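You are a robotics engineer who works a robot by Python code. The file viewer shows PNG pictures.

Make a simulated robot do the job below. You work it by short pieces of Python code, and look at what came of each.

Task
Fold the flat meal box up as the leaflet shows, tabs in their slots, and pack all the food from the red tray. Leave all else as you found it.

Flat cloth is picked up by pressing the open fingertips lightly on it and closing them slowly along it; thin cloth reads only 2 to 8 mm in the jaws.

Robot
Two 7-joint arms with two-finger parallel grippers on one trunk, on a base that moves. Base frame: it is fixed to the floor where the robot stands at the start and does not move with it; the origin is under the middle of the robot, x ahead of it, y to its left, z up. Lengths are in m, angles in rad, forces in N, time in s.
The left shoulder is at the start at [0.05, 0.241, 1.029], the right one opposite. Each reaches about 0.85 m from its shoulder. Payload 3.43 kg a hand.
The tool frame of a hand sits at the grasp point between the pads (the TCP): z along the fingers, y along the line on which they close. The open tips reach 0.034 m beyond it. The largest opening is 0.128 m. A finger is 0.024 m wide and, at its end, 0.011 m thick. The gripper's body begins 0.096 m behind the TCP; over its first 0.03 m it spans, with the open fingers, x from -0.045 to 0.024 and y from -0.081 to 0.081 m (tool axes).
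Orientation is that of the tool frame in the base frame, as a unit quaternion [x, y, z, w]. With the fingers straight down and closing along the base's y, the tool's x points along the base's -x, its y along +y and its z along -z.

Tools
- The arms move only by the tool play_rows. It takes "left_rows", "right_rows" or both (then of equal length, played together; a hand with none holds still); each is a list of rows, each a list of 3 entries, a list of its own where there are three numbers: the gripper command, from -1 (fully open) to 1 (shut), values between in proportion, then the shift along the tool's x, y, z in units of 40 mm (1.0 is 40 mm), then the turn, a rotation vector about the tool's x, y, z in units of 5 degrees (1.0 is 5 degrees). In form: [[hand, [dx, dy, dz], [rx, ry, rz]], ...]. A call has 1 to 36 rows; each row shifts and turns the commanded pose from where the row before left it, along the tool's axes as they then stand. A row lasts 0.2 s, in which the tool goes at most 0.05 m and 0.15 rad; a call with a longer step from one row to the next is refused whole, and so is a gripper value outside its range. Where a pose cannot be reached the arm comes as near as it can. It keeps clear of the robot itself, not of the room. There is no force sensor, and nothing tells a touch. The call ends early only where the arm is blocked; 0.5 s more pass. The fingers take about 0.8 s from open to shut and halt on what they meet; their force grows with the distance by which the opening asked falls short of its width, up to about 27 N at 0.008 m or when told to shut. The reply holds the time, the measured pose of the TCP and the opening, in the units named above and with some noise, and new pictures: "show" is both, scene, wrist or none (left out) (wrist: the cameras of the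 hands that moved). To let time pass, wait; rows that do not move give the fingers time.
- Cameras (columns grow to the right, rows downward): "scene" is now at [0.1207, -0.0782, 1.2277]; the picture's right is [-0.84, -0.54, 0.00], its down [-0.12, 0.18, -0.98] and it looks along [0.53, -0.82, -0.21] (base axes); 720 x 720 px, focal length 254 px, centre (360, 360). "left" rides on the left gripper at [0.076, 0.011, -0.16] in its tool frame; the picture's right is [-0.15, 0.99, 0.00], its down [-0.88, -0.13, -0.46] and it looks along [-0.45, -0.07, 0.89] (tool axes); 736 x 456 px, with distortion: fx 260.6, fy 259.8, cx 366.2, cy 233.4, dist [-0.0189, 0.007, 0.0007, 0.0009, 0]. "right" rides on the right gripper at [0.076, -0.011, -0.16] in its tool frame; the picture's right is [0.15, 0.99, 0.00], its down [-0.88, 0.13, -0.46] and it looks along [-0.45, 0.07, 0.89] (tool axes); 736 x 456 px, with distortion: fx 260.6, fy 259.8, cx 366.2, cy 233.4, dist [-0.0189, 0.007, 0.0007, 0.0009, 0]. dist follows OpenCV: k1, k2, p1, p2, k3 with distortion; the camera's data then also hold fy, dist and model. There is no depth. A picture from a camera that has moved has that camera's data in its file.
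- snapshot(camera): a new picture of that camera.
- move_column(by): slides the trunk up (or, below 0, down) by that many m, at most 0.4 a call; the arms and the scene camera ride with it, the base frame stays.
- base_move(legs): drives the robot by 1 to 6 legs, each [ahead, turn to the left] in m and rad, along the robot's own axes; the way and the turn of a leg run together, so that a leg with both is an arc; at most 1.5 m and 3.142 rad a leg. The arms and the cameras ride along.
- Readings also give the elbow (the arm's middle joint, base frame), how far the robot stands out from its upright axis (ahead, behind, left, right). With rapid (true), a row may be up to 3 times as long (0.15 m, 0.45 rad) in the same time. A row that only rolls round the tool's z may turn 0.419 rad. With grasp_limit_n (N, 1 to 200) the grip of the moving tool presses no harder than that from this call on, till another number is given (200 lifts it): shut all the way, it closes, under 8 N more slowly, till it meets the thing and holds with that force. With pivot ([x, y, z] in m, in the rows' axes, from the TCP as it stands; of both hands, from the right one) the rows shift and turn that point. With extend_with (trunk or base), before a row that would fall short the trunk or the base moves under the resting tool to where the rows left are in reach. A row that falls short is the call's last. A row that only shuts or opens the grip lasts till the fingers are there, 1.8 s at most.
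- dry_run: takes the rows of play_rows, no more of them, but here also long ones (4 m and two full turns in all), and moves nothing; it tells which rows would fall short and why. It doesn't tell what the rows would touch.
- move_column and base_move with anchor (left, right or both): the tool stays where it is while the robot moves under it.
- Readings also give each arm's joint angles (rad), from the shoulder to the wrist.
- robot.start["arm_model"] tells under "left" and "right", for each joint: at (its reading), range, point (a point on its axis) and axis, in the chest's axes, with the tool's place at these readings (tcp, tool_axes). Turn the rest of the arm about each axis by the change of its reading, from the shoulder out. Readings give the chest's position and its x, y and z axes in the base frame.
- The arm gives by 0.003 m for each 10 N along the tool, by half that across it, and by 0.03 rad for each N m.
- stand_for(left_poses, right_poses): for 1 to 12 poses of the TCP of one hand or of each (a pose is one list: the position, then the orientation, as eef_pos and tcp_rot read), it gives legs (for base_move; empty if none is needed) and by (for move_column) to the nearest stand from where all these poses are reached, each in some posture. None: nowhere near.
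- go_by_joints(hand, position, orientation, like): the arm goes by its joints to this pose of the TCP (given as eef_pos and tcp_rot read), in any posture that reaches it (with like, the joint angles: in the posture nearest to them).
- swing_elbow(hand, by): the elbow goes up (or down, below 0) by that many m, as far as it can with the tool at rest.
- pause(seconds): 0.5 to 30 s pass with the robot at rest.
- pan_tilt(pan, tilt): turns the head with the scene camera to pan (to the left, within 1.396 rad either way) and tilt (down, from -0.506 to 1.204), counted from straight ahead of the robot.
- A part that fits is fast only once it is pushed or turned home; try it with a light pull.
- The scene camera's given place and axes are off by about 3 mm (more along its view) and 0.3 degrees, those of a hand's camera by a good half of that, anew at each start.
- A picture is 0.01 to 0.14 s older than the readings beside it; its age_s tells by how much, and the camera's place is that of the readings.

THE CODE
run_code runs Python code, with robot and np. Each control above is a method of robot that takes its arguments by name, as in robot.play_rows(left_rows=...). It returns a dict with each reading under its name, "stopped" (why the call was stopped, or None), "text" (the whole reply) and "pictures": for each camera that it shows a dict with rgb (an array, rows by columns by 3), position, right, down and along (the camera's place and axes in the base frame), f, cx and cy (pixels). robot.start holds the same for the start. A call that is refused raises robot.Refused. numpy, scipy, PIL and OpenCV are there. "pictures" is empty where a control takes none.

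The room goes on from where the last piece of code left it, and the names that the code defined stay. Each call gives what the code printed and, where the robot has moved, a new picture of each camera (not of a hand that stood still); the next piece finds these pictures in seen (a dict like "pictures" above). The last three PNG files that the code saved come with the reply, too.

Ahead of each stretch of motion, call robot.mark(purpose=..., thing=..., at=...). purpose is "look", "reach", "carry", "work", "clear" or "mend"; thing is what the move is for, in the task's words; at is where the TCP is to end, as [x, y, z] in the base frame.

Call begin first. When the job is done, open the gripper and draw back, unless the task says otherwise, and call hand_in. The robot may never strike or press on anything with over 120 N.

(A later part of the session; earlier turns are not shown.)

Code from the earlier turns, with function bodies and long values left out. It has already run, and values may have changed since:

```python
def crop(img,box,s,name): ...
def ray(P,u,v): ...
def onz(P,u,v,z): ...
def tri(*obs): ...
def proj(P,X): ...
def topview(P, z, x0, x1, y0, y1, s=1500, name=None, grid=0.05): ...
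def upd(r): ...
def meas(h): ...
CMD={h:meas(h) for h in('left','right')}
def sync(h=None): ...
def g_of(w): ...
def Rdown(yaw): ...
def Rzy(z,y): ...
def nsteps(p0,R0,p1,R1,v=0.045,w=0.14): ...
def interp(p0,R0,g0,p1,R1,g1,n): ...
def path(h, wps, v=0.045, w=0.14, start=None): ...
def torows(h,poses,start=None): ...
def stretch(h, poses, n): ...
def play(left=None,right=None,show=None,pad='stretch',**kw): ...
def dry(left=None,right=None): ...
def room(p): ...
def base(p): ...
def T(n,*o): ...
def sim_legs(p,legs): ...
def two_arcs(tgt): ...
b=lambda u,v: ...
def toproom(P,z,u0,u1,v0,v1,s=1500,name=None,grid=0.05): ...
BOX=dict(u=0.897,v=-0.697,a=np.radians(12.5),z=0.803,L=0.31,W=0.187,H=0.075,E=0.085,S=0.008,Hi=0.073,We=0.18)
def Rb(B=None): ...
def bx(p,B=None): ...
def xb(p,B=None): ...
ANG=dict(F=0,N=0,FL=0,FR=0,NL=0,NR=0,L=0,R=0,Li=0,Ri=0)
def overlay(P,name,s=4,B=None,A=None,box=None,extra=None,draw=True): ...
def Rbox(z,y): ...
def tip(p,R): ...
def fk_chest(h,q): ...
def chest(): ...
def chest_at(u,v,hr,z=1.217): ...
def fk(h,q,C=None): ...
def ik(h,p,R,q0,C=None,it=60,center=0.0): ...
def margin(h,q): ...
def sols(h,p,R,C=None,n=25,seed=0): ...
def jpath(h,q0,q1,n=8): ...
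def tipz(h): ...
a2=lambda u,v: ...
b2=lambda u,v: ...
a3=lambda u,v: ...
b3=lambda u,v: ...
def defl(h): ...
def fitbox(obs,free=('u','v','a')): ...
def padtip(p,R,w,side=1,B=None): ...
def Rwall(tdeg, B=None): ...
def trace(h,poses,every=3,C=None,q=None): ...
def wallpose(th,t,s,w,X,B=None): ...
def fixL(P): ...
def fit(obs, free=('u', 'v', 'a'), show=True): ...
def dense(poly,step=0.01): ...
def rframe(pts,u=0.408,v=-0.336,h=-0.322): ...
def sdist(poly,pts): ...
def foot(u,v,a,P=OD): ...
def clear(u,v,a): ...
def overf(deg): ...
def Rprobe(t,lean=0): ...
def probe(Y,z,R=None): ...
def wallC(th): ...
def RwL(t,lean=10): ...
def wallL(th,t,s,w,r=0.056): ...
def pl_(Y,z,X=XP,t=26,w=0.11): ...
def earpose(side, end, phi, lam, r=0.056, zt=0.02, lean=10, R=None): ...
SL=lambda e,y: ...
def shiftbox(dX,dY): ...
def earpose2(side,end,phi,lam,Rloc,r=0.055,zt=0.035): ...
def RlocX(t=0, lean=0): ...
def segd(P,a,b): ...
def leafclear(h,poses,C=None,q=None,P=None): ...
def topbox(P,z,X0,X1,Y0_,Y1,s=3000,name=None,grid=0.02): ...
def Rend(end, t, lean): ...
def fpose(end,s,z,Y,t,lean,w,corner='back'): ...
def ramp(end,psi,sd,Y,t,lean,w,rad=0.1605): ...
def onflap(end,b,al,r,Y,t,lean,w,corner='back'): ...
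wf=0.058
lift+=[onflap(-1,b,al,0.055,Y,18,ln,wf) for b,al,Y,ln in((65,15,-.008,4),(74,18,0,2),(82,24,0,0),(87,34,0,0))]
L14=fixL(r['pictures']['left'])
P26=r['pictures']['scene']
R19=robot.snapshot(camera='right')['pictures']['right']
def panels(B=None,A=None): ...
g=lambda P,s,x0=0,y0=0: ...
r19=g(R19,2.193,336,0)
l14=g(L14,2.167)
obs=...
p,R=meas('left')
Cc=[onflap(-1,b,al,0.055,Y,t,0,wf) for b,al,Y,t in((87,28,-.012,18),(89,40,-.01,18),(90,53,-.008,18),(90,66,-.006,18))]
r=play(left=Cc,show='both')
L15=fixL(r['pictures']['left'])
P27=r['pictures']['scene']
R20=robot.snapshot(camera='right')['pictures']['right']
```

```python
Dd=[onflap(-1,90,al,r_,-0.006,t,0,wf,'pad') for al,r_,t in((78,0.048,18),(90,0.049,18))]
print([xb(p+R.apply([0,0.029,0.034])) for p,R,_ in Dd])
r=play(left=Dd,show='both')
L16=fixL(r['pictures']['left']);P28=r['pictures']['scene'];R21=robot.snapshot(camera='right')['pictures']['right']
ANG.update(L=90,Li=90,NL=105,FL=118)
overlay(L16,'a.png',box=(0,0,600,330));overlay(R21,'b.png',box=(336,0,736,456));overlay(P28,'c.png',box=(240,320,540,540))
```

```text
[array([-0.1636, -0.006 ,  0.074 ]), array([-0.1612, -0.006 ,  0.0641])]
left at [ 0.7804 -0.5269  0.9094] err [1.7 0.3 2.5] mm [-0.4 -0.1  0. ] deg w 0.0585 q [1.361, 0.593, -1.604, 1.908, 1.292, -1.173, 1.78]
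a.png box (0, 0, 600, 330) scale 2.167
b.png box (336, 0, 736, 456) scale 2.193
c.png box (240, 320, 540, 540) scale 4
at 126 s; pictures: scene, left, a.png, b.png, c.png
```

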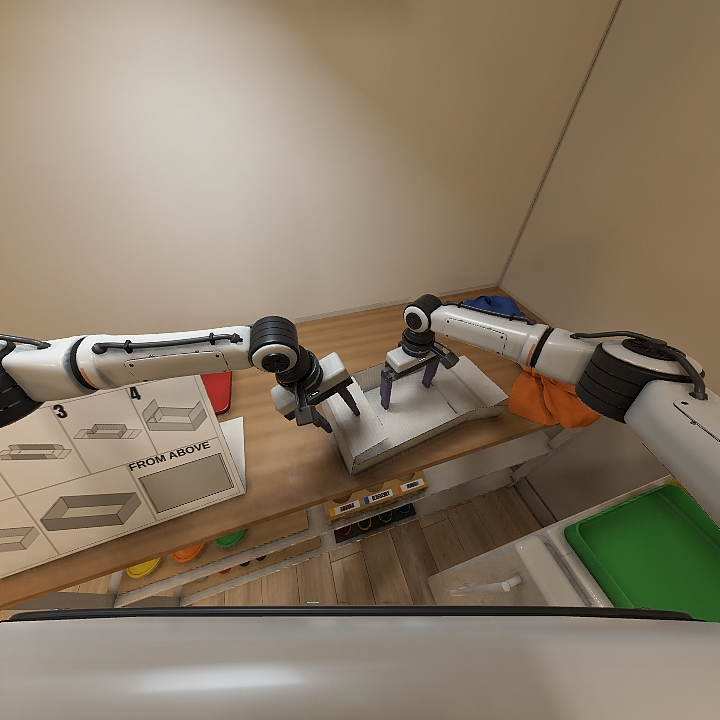

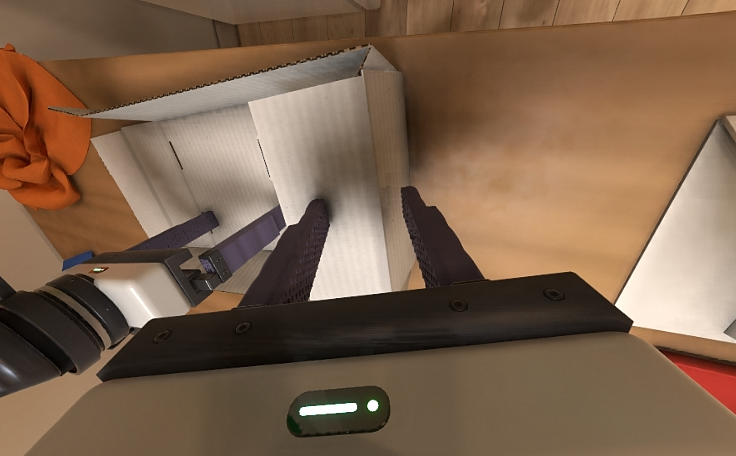

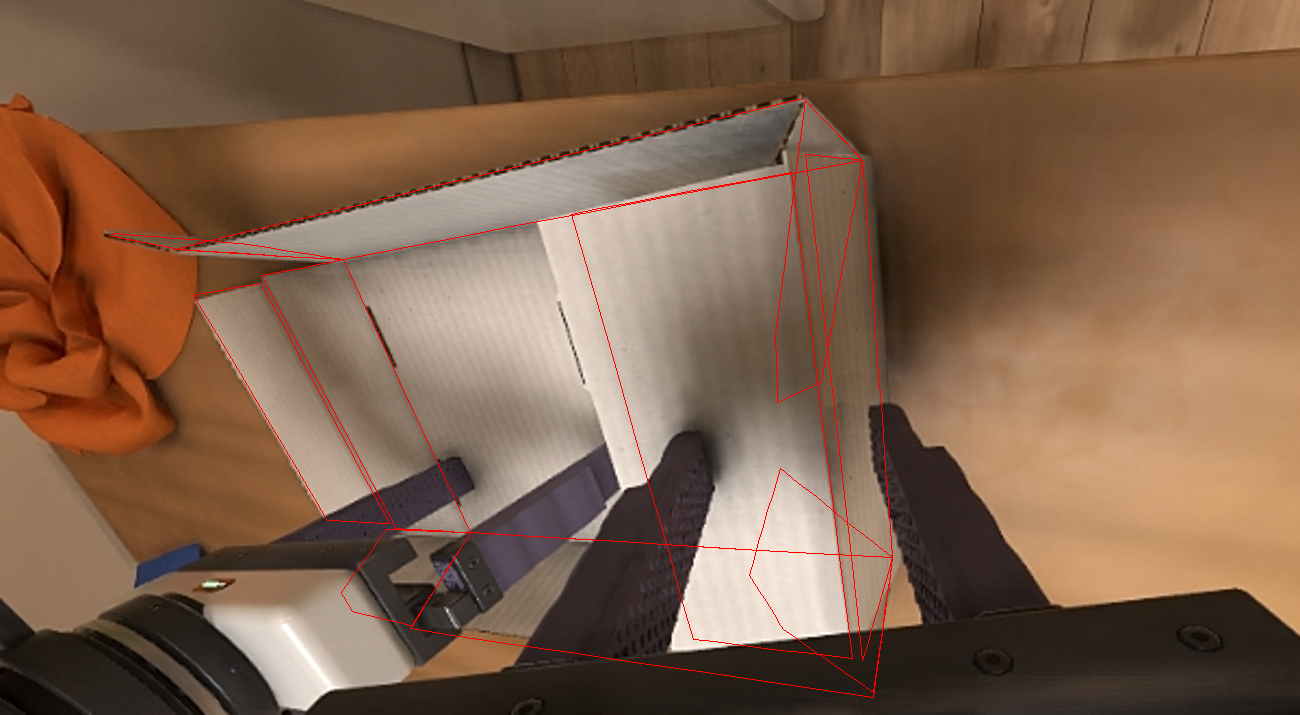

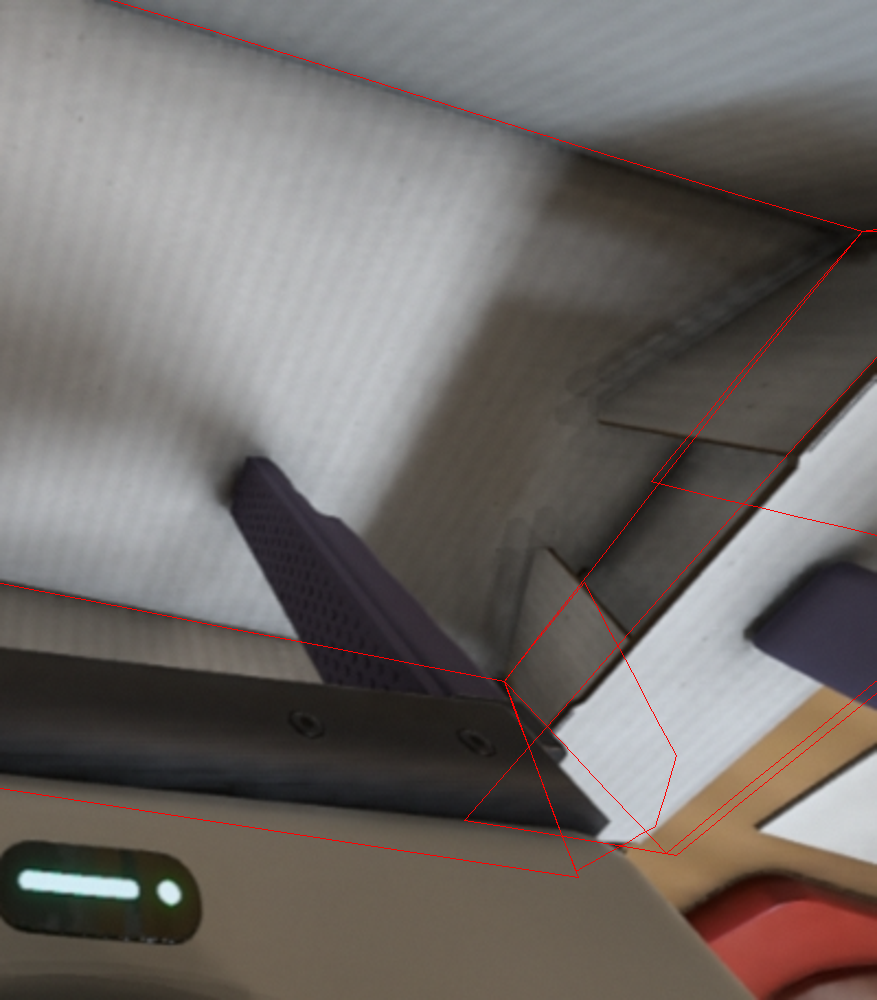

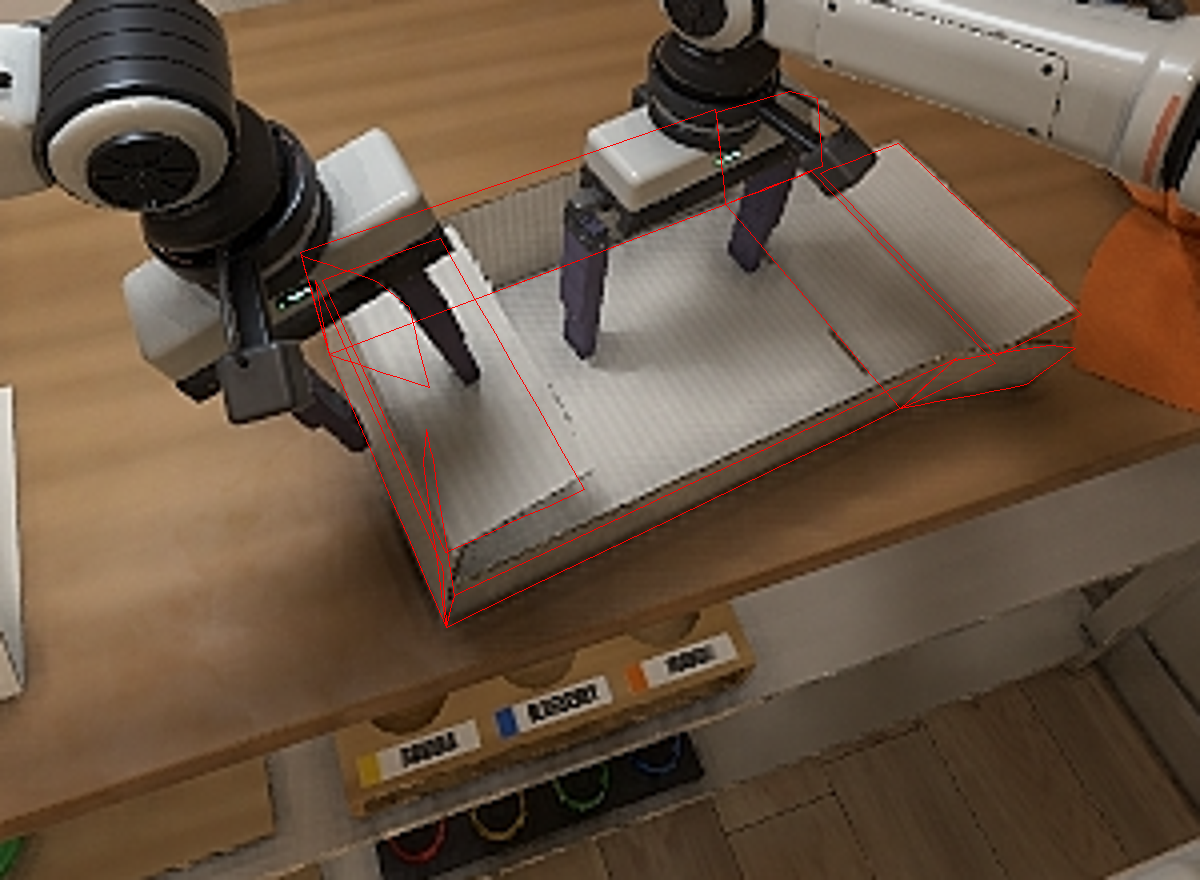

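```python
r21=g(R21,2.193,336,0);l16=g(L16,2.167);p28=g(P28,4,240,320)
ANG.update(L=95,Li=76,NL=120,FL=128,F=74)
obs=[(r21(100,0),('floor',0,1)),(r21(830,232),('floor',0,1)),(l16(369,307),SL(1,-0.068)),(l16(396,366),SL(1,-0.031)),(l16(870,156),('L',0)),(l16(788,152),('L',3)),(l16(538,221),('Li',3)),(l16(619,487),('Li',2,3)),(l16(803,97),('N',3)),
(r21(545,543),('FL',1)),(r21(597,418),('NL',1)),(r21(630,636),('FL',1,2)),(r21(785,453),('NL',1,2)),(r21(700,570),('Li',2,3)),(l16(530,636),('F',2,3)),(p28(575,168),('F',2,3))]
fit(obs,('u','v','a','L','Li','N','F','FL','NL'))
pn=panels();print(pn['FL'].round(3),pn['NL'].round(3),pn['Li'].round(3))
p,R=meas('left');print(xb(p+R.apply([0,-0.029,0.034])),xb(p+R.apply([0,0.029,0.034])))
```

```text
{'u': 0.8563, 'v': -0.5756, 'a': 0.1191, 'L': 95.6272, 'Li': 78.073, 'N': 80.3281, 'F': 77.7177, 'FL': 121.1533, 'NL': 126.8678} yaw deg 6.82 res [-0.5 -2.4  0.3 -0.1  0.6  0.2 -2.3  0.9 -2.6  1.8  0.9 -1.5 -2.   1.4
  0.4  0.2  0.1  0.2  0.6 -0.4  0.9 -1.6  0.6  1.1]
[[-0.155  0.094  0.   ]
 [-0.109  0.02   0.017]
 [-0.109  0.032  0.072]
 [-0.122  0.056  0.08 ]
 [-0.155  0.11   0.072]] [[-0.155 -0.094  0.   ]
 [-0.102 -0.024  0.013]
 [-0.102 -0.034  0.068]
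 [-0.117 -0.056  0.078]
 [-0.155 -0.107  0.073]] [[-0.144 -0.09   0.082]
 [-0.144  0.09   0.082]
 [-0.068  0.09   0.091]
 [-0.068 -0.09   0.091]]
[-0.1049 -0.0037  0.0848] [-0.1599 -0.0035  0.0665]
at 126 s; pictures: none, as the robot has not moved
```

```python
p0,R0_=CMD['left']
r=play(left=path('left',[(p0+Rb().apply([-0.012,0,0.0]),None,None,0.006)]),show='both')
L17=fixL(r['pictures']['left']);P29=r['pictures']['scene'];R22=robot.snapshot(camera='right')['pictures']['right']
ANG.update(L=88,Li=88,NL=100,FL=110)
overlay(L17,'a.png',box=(0,0,600,330));overlay(R22,'b.png',box=(336,0,736,456));overlay(P29,'c.png',box=(240,320,540,540))
```

```text
left at [ 0.7811 -0.5167  0.9087] err [ 2.5 -1.5  1.8] mm [-0.8  0.   0.1] deg w 0.0587 q [1.365, 0.63, -1.618, 1.936, 1.288, -1.154, 1.773]
a.png box (0, 0, 600, 330) scale 2.167
b.png box (336, 0, 736, 456) scale 2.193
c.png box (240, 320, 540, 540) scale 4
at 127 s; pictures: scene, left, a.png, b.png, c.png
```

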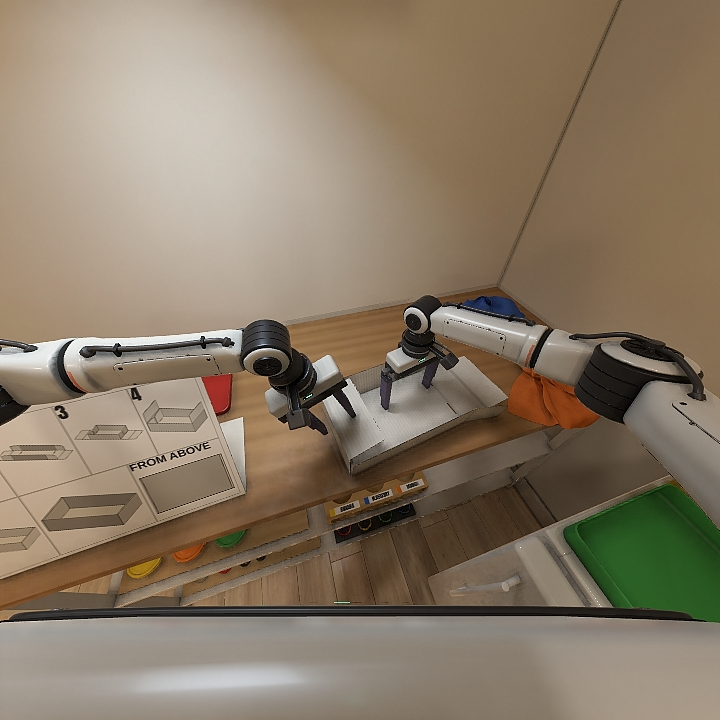

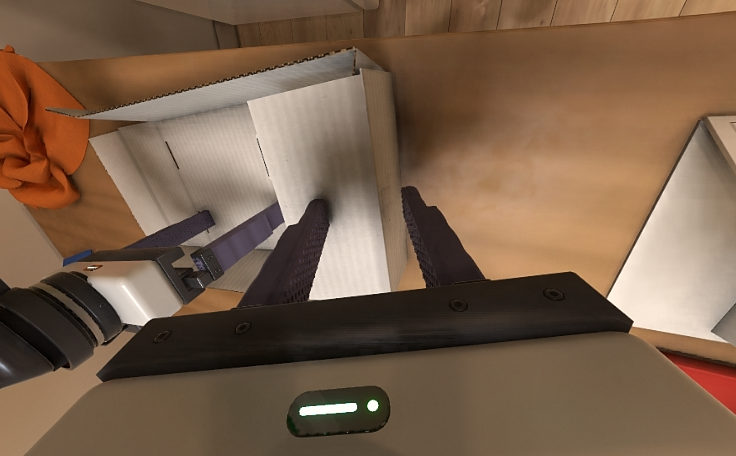

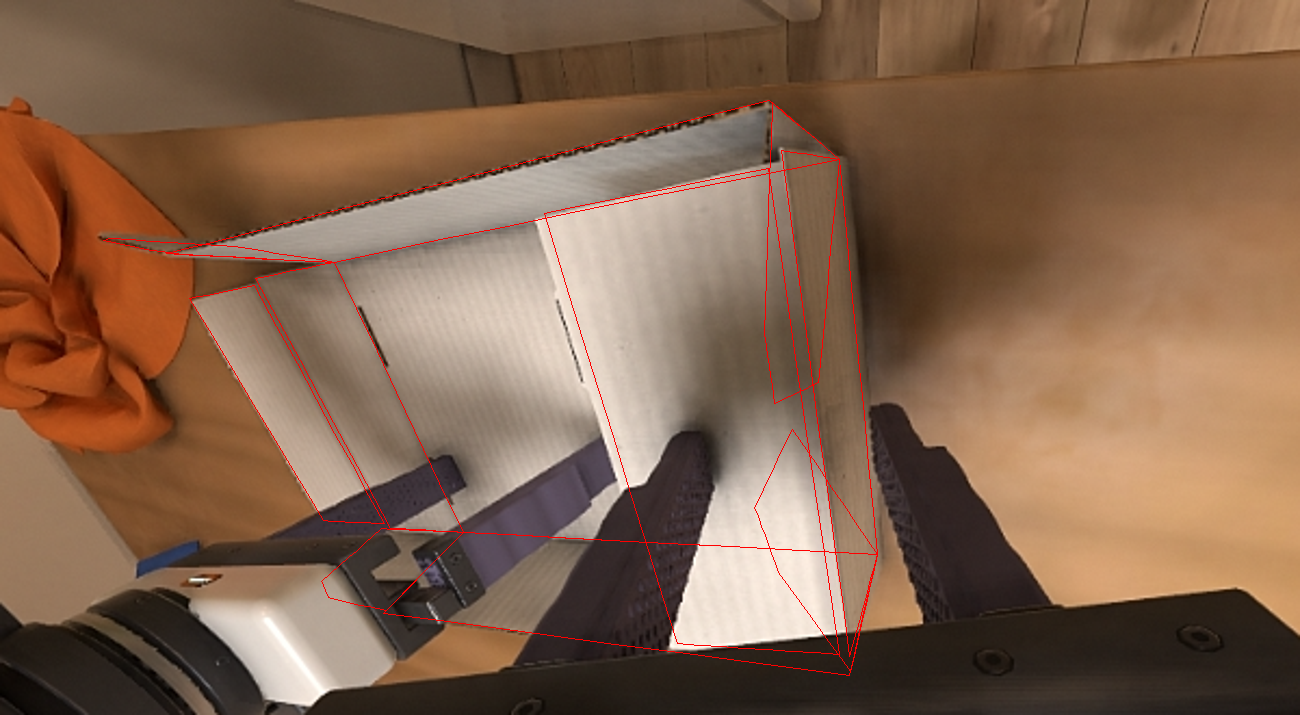

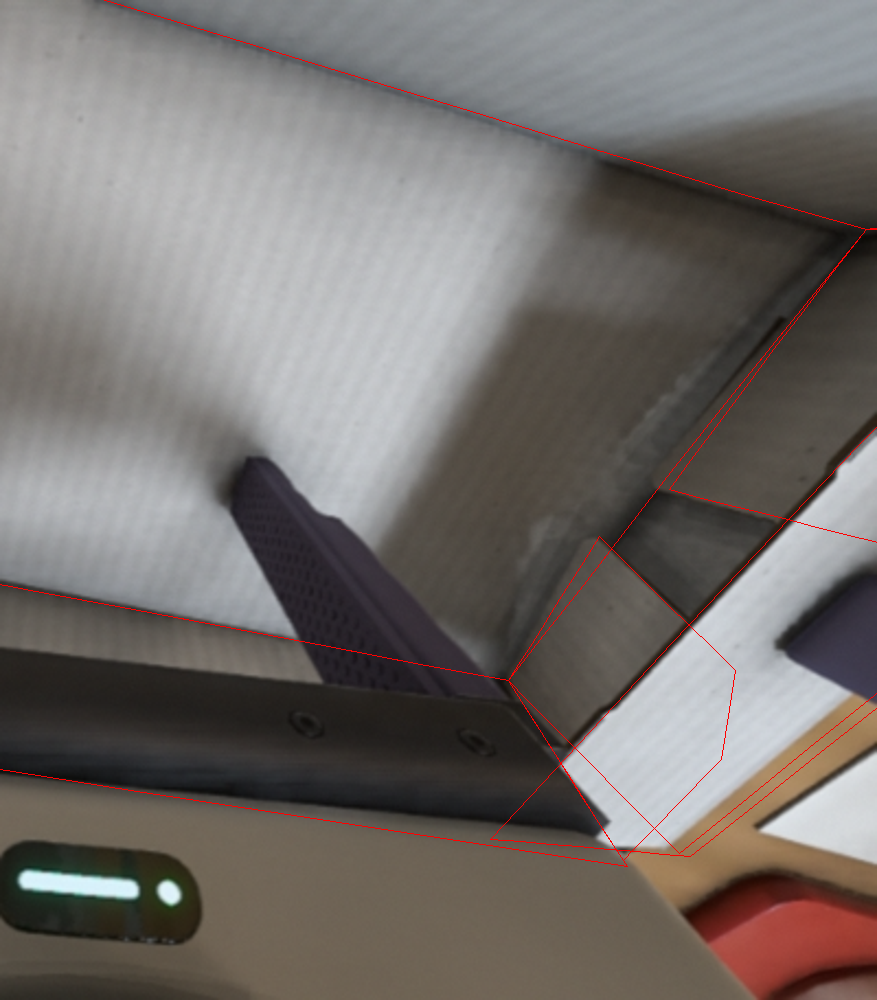

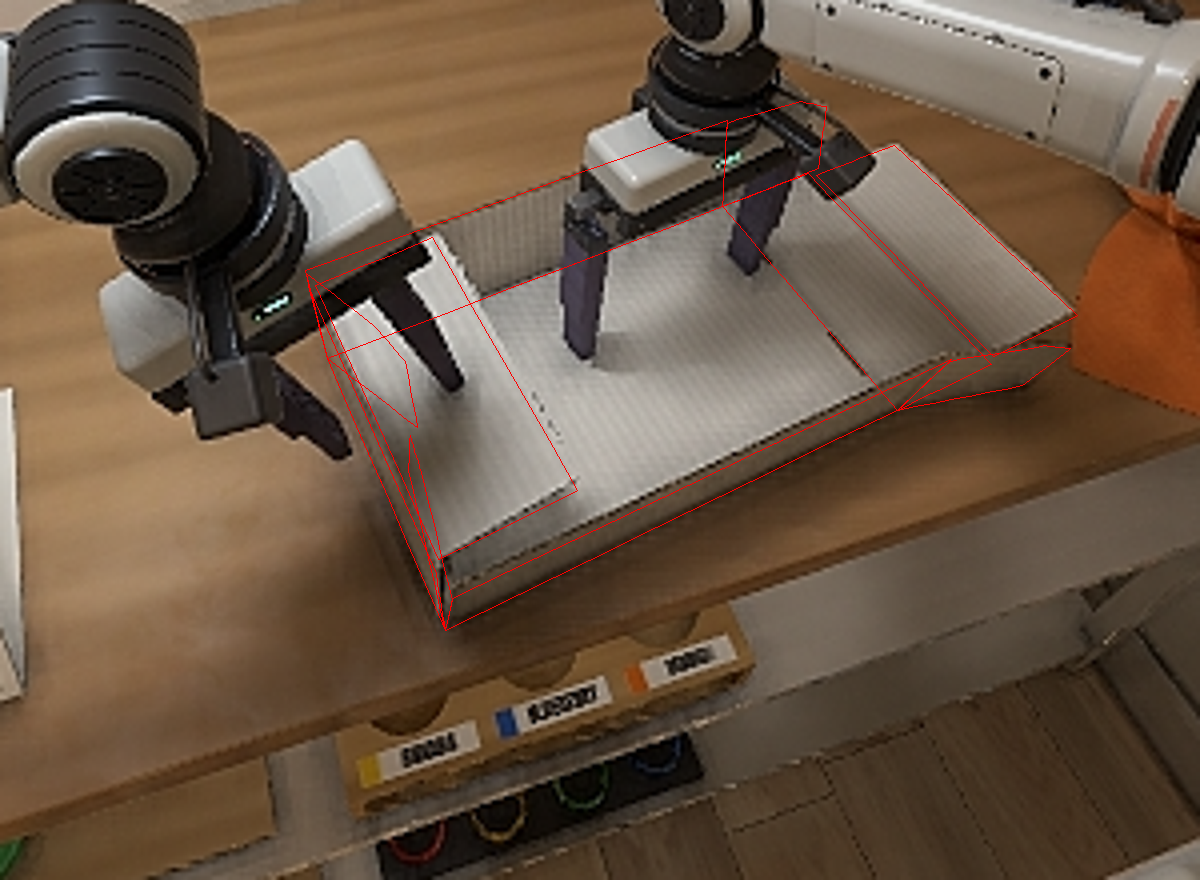

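```python
def hook(end,b,al,r,t,Y=-0.004,gap=0.002):
    bb=np.radians(b);c=bb+np.radians(al);P=0.080*np.array([np.cos(bb),np.sin(bb)])+r*np.array([np.cos(c),np.sin(c)])+0.0045*np.array([np.sin(c),-np.cos(c)])
    tt=np.radians(t);w=0.05
    for _ in range(5):
        zo=P[1]-w*np.sin(tt);w=(zo/np.tan(bb)+0.002+gap-P[0])/np.cos(tt)
    return fpose(end,P[0],P[1],Y,t,0,w,'pad')
p,R=meas('left');print(xb(p+R.apply([0,-0.029,0.034])))
E1=[hook(-1,*a) for a in((86,94,0.043,17),(85,102,0.043,16),(84,110,0.043,14),(84,118,0.044,12),(84,126,0.045,10))]
for p,R,g_ in E1: w=0.064*(1-g_);print(round(w,4),xb(p+R.apply([0,-w/2,0.034])),xb(p+R.apply([0,w/2,0.034])))
r=play(left=E1+[E1[-1]],show='both')
L18=fixL(r['pictures']['left']);P30=r['pictures']['scene'];R23=robot.snapshot(camera='right')['pictures']['right']
ANG.update(L=84,Li=126,NL=92,FL=95,N=86,F=86)
overlay(L18,'a.png',box=(0,0,600,330));overlay(R23,'b.png',box=(336,0,736,456));overlay(P30,'c.png',box=(240,320,540,540))
```

```text
[-0.1149 -0.003   0.0843]
0.0484 [-0.1176 -0.004   0.0843] [-0.1639 -0.004   0.0701]
0.0479 [-0.1187 -0.004   0.0789] [-0.1648 -0.004   0.0657]
0.0464 [-0.1206 -0.004   0.0735] [-0.1655 -0.004   0.0623]
0.0452 [-0.1209 -0.004   0.0673] [-0.1651 -0.004   0.0579]
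0.0431 [-0.1221 -0.004   0.061 ] [-0.1646 -0.004   0.0535]
left at [ 0.7824 -0.5195  0.8918] err [ 2.4  1.2 -0.4] mm [-0.3  0.  -0. ] deg w 0.0485 q [1.382, 0.508, -1.649, 1.815, 1.333, -1.272, 1.775]
a.png box (0, 0, 600, 330) scale 2.167
b.png box (336, 0, 736, 456) scale 2.193
c.png box (240, 320, 540, 540) scale 4
at 129 s; pictures: scene, left, a.png, b.png, c.png
```

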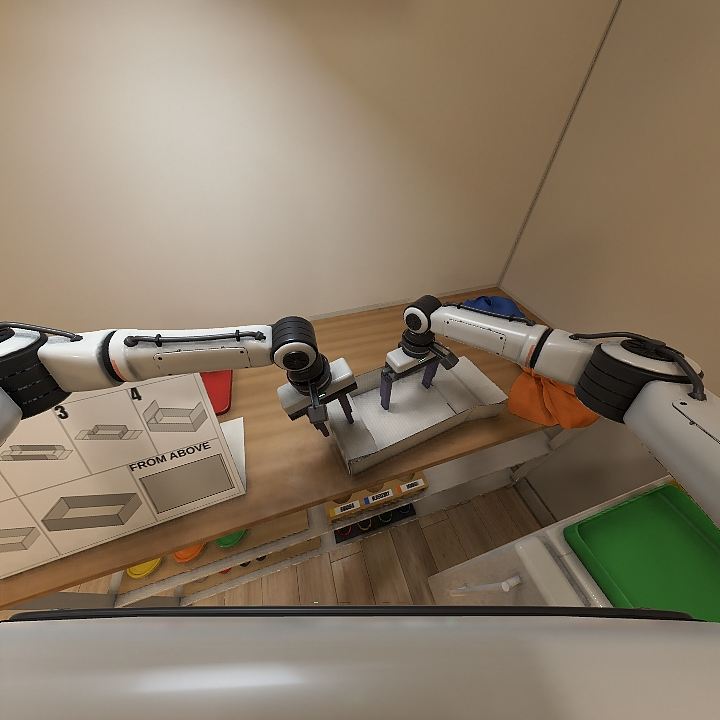

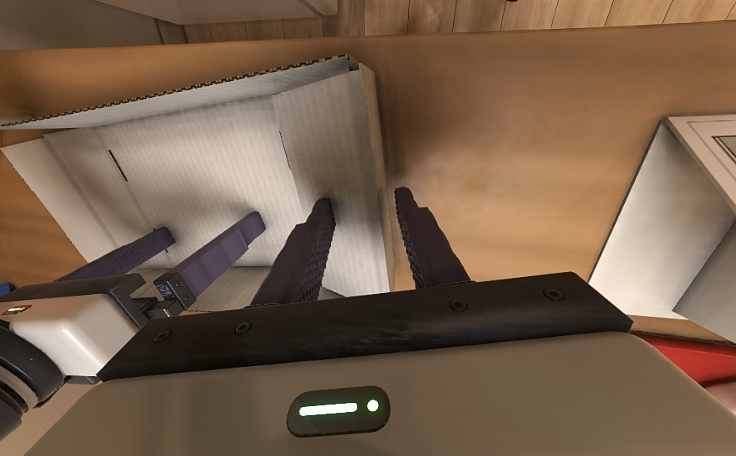

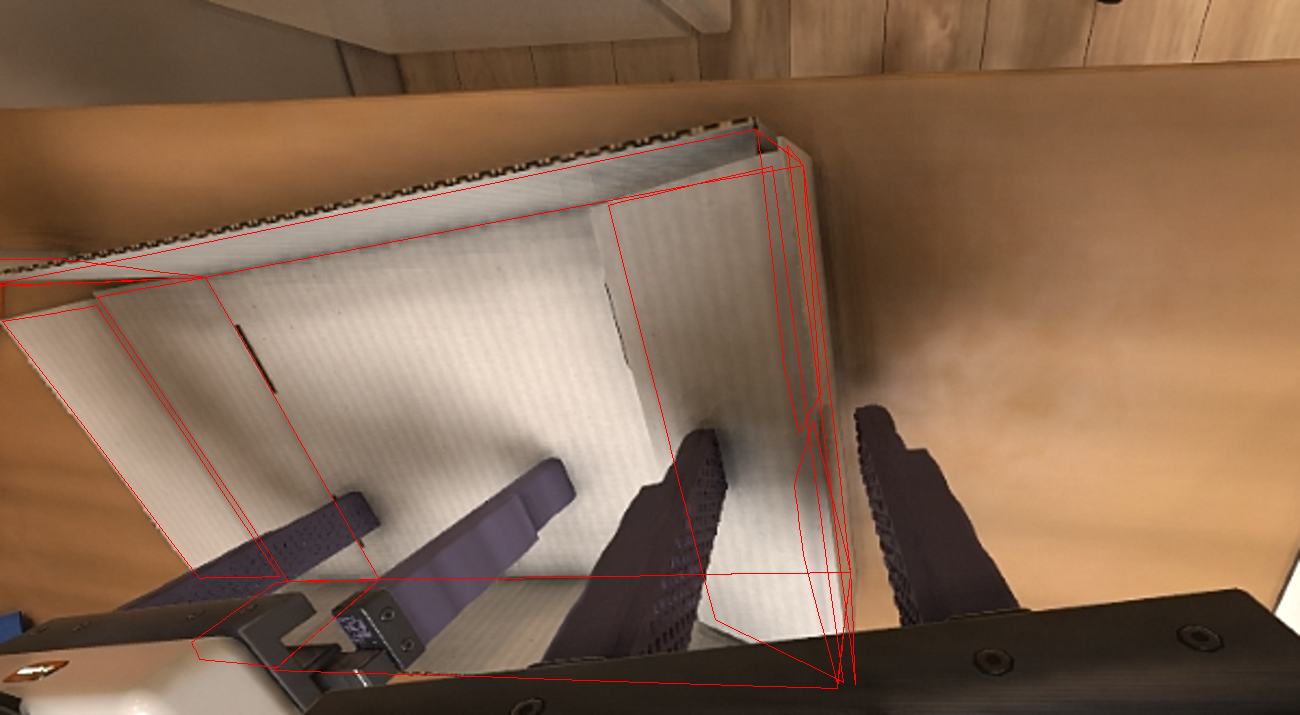

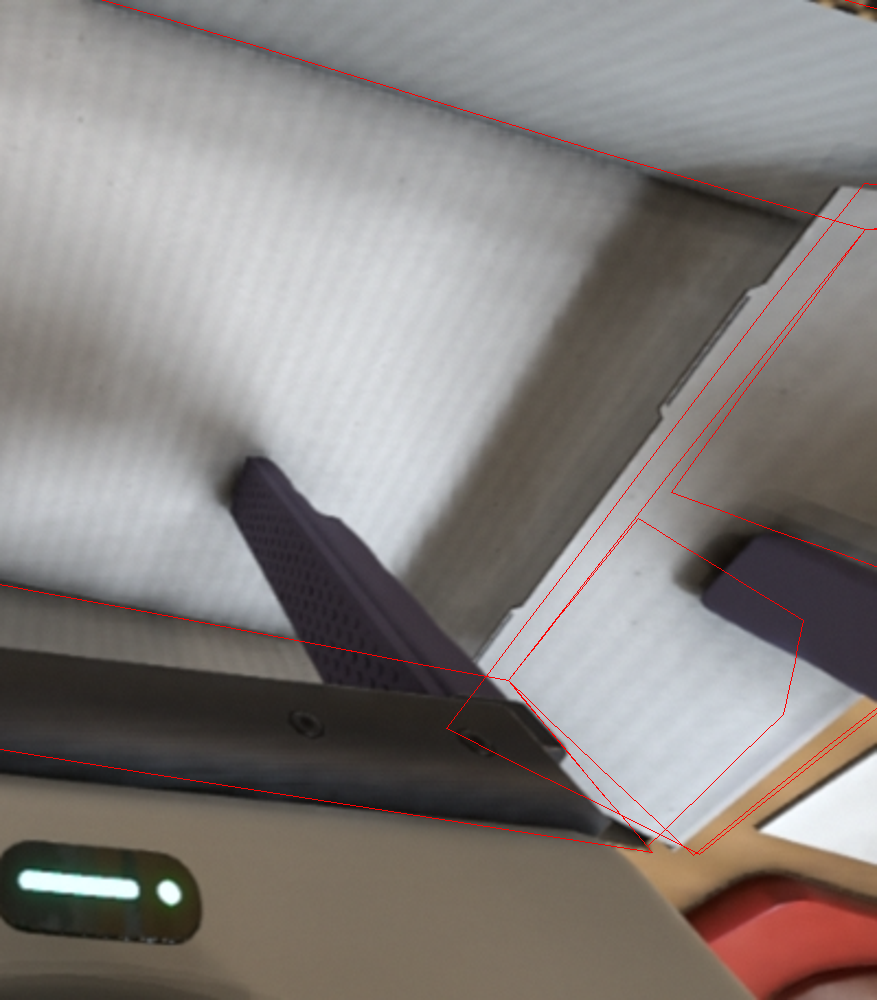

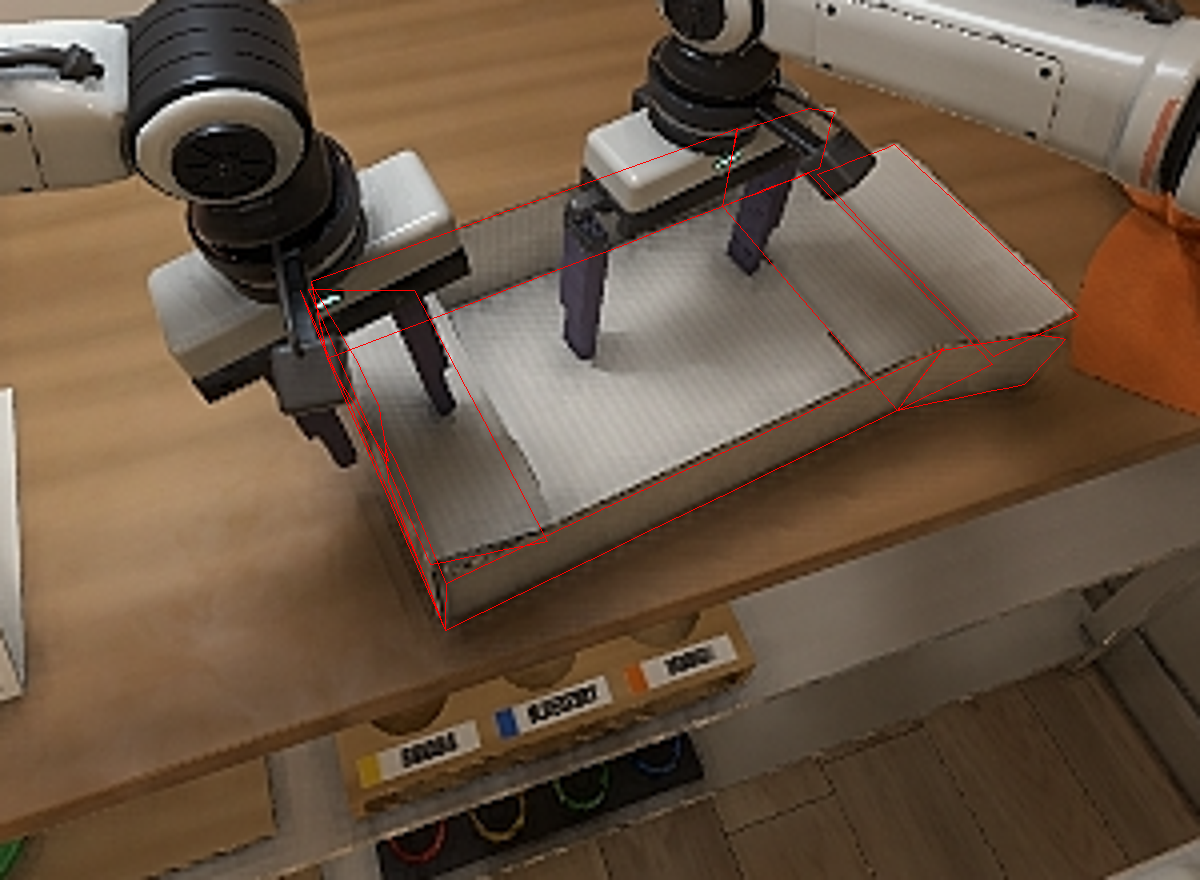

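```python
E2=[hook(-1,*a) for a in((85,136,0.047,8),(86,146,0.049,6),(87,156,0.051,4),(88,165,0.053,2),(89,172,0.055,0))]
Rv=Rb()*RlocX(0,0)
pfin=tip([-0.1535,-0.004,0.022],Rv)
E2=[x for e in E2 for x in(e,)]
for p,R,g_ in E2: w=0.064*(1-g_);print(round(w,4),xb(p+R.apply([0,-w/2,0.034])),xb(p+R.apply([0,w/2,0.034])))
r=play(left=E2+[(pfin,Rv,g_of(0.011)),(pfin,Rv,g_of(0.011))],show='both')
L19=fixL(r['pictures']['left']);P31=r['pictures']['scene'];R24=robot.snapshot(camera='right')['pictures']['right']
ANG.update(L=90,Li=178,NL=90,FL=90,N=88,F=88)
overlay(L19,'a.png',box=(150,0,500,330),draw=False);overlay(R24,'b.png',box=(486,0,736,400),draw=False);overlay(P31,'c.png',box=(240,320,540,540))
```

```text
0.0399 [-0.1235 -0.004   0.0523] [-0.1631 -0.004   0.0467]
0.0351 [-0.1269 -0.004   0.044 ] [-0.1618 -0.004   0.0403]
0.0289 [-0.132  -0.004   0.0365] [-0.1608 -0.004   0.0345]
0.0221 [-0.138  -0.004   0.0306] [-0.16   -0.004   0.0298]
0.0161 [-0.1433 -0.004   0.0264] [-0.1595 -0.004   0.0264]
left at [ 0.7815 -0.522   0.8669] err [ 1.5 -5.5  9.4] mm [-1.4 -0.2 -0.2] deg w 0.0166 q [1.368, 0.379, -1.691, 1.663, 1.358, -1.372, 1.752]
a.png box (150, 0, 500, 330) scale 3.03
b.png box (486, 0, 736, 400) scale 2.5
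c.png box (240, 320, 540, 540) scale 4
at 130 s; pictures: scene, left, a.png, b.png, c.png
```

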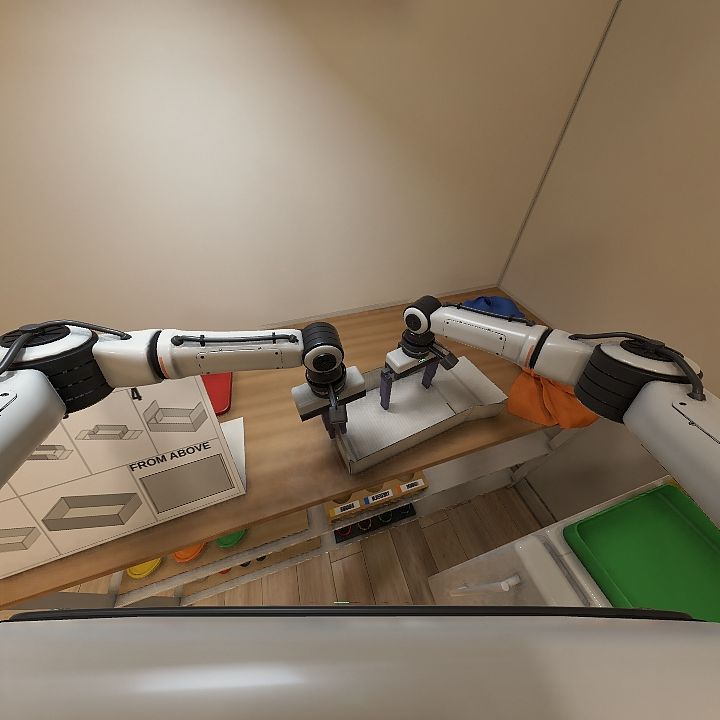

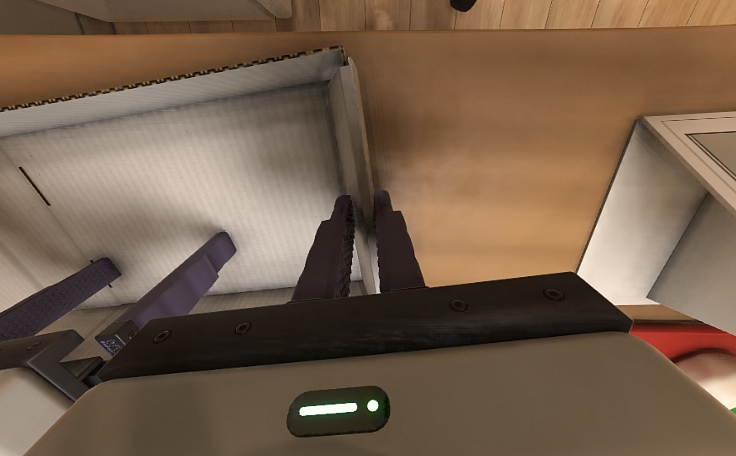

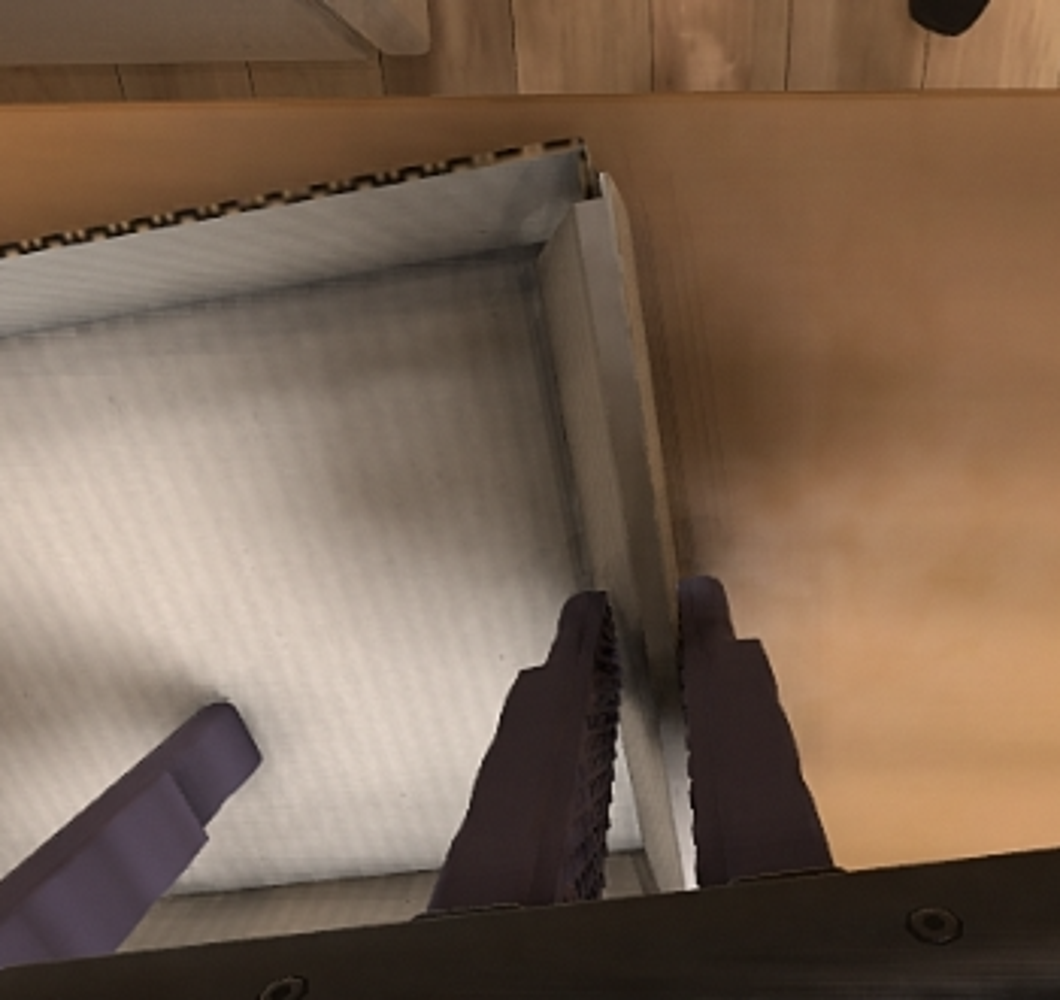

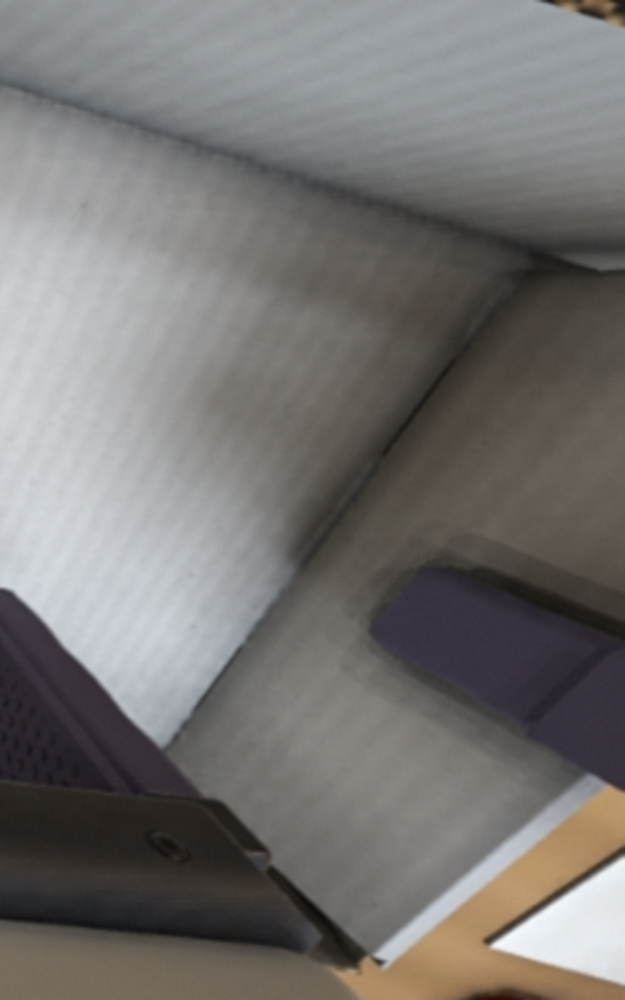

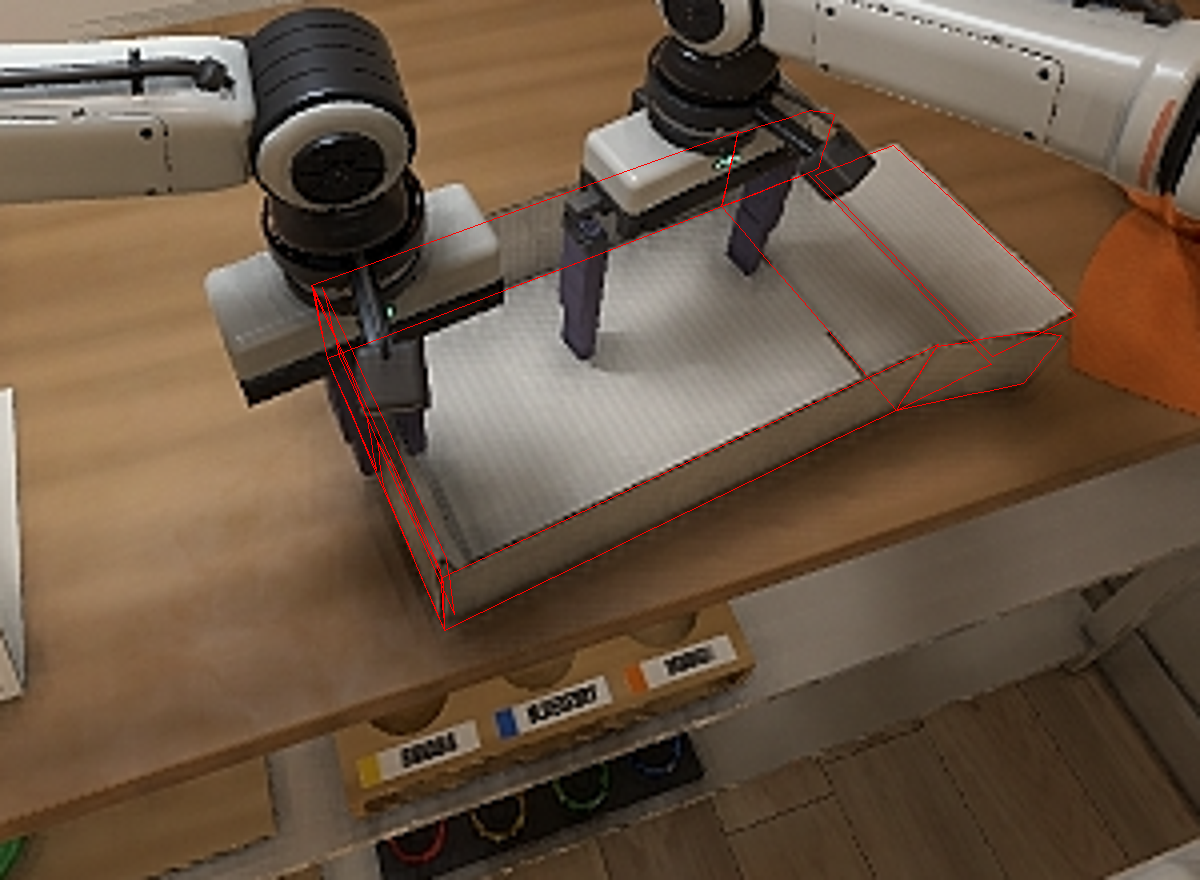

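```python
import inspect
PS=robot.snapshot(camera='scene')['pictures']['scene'];PL=robot.snapshot(camera='left')['pictures']['left'];PR=robot.snapshot(camera='right')['pictures']['right']
crop(PS,(150,150,650,600),2.2,'s.png');crop(PL,(0,0,736,456),1.8,'l.png');crop(PR,(0,0,736,456),1.8,'r.png')
```

```text
at 130 s; pictures: s.png, l.png, r.png
```

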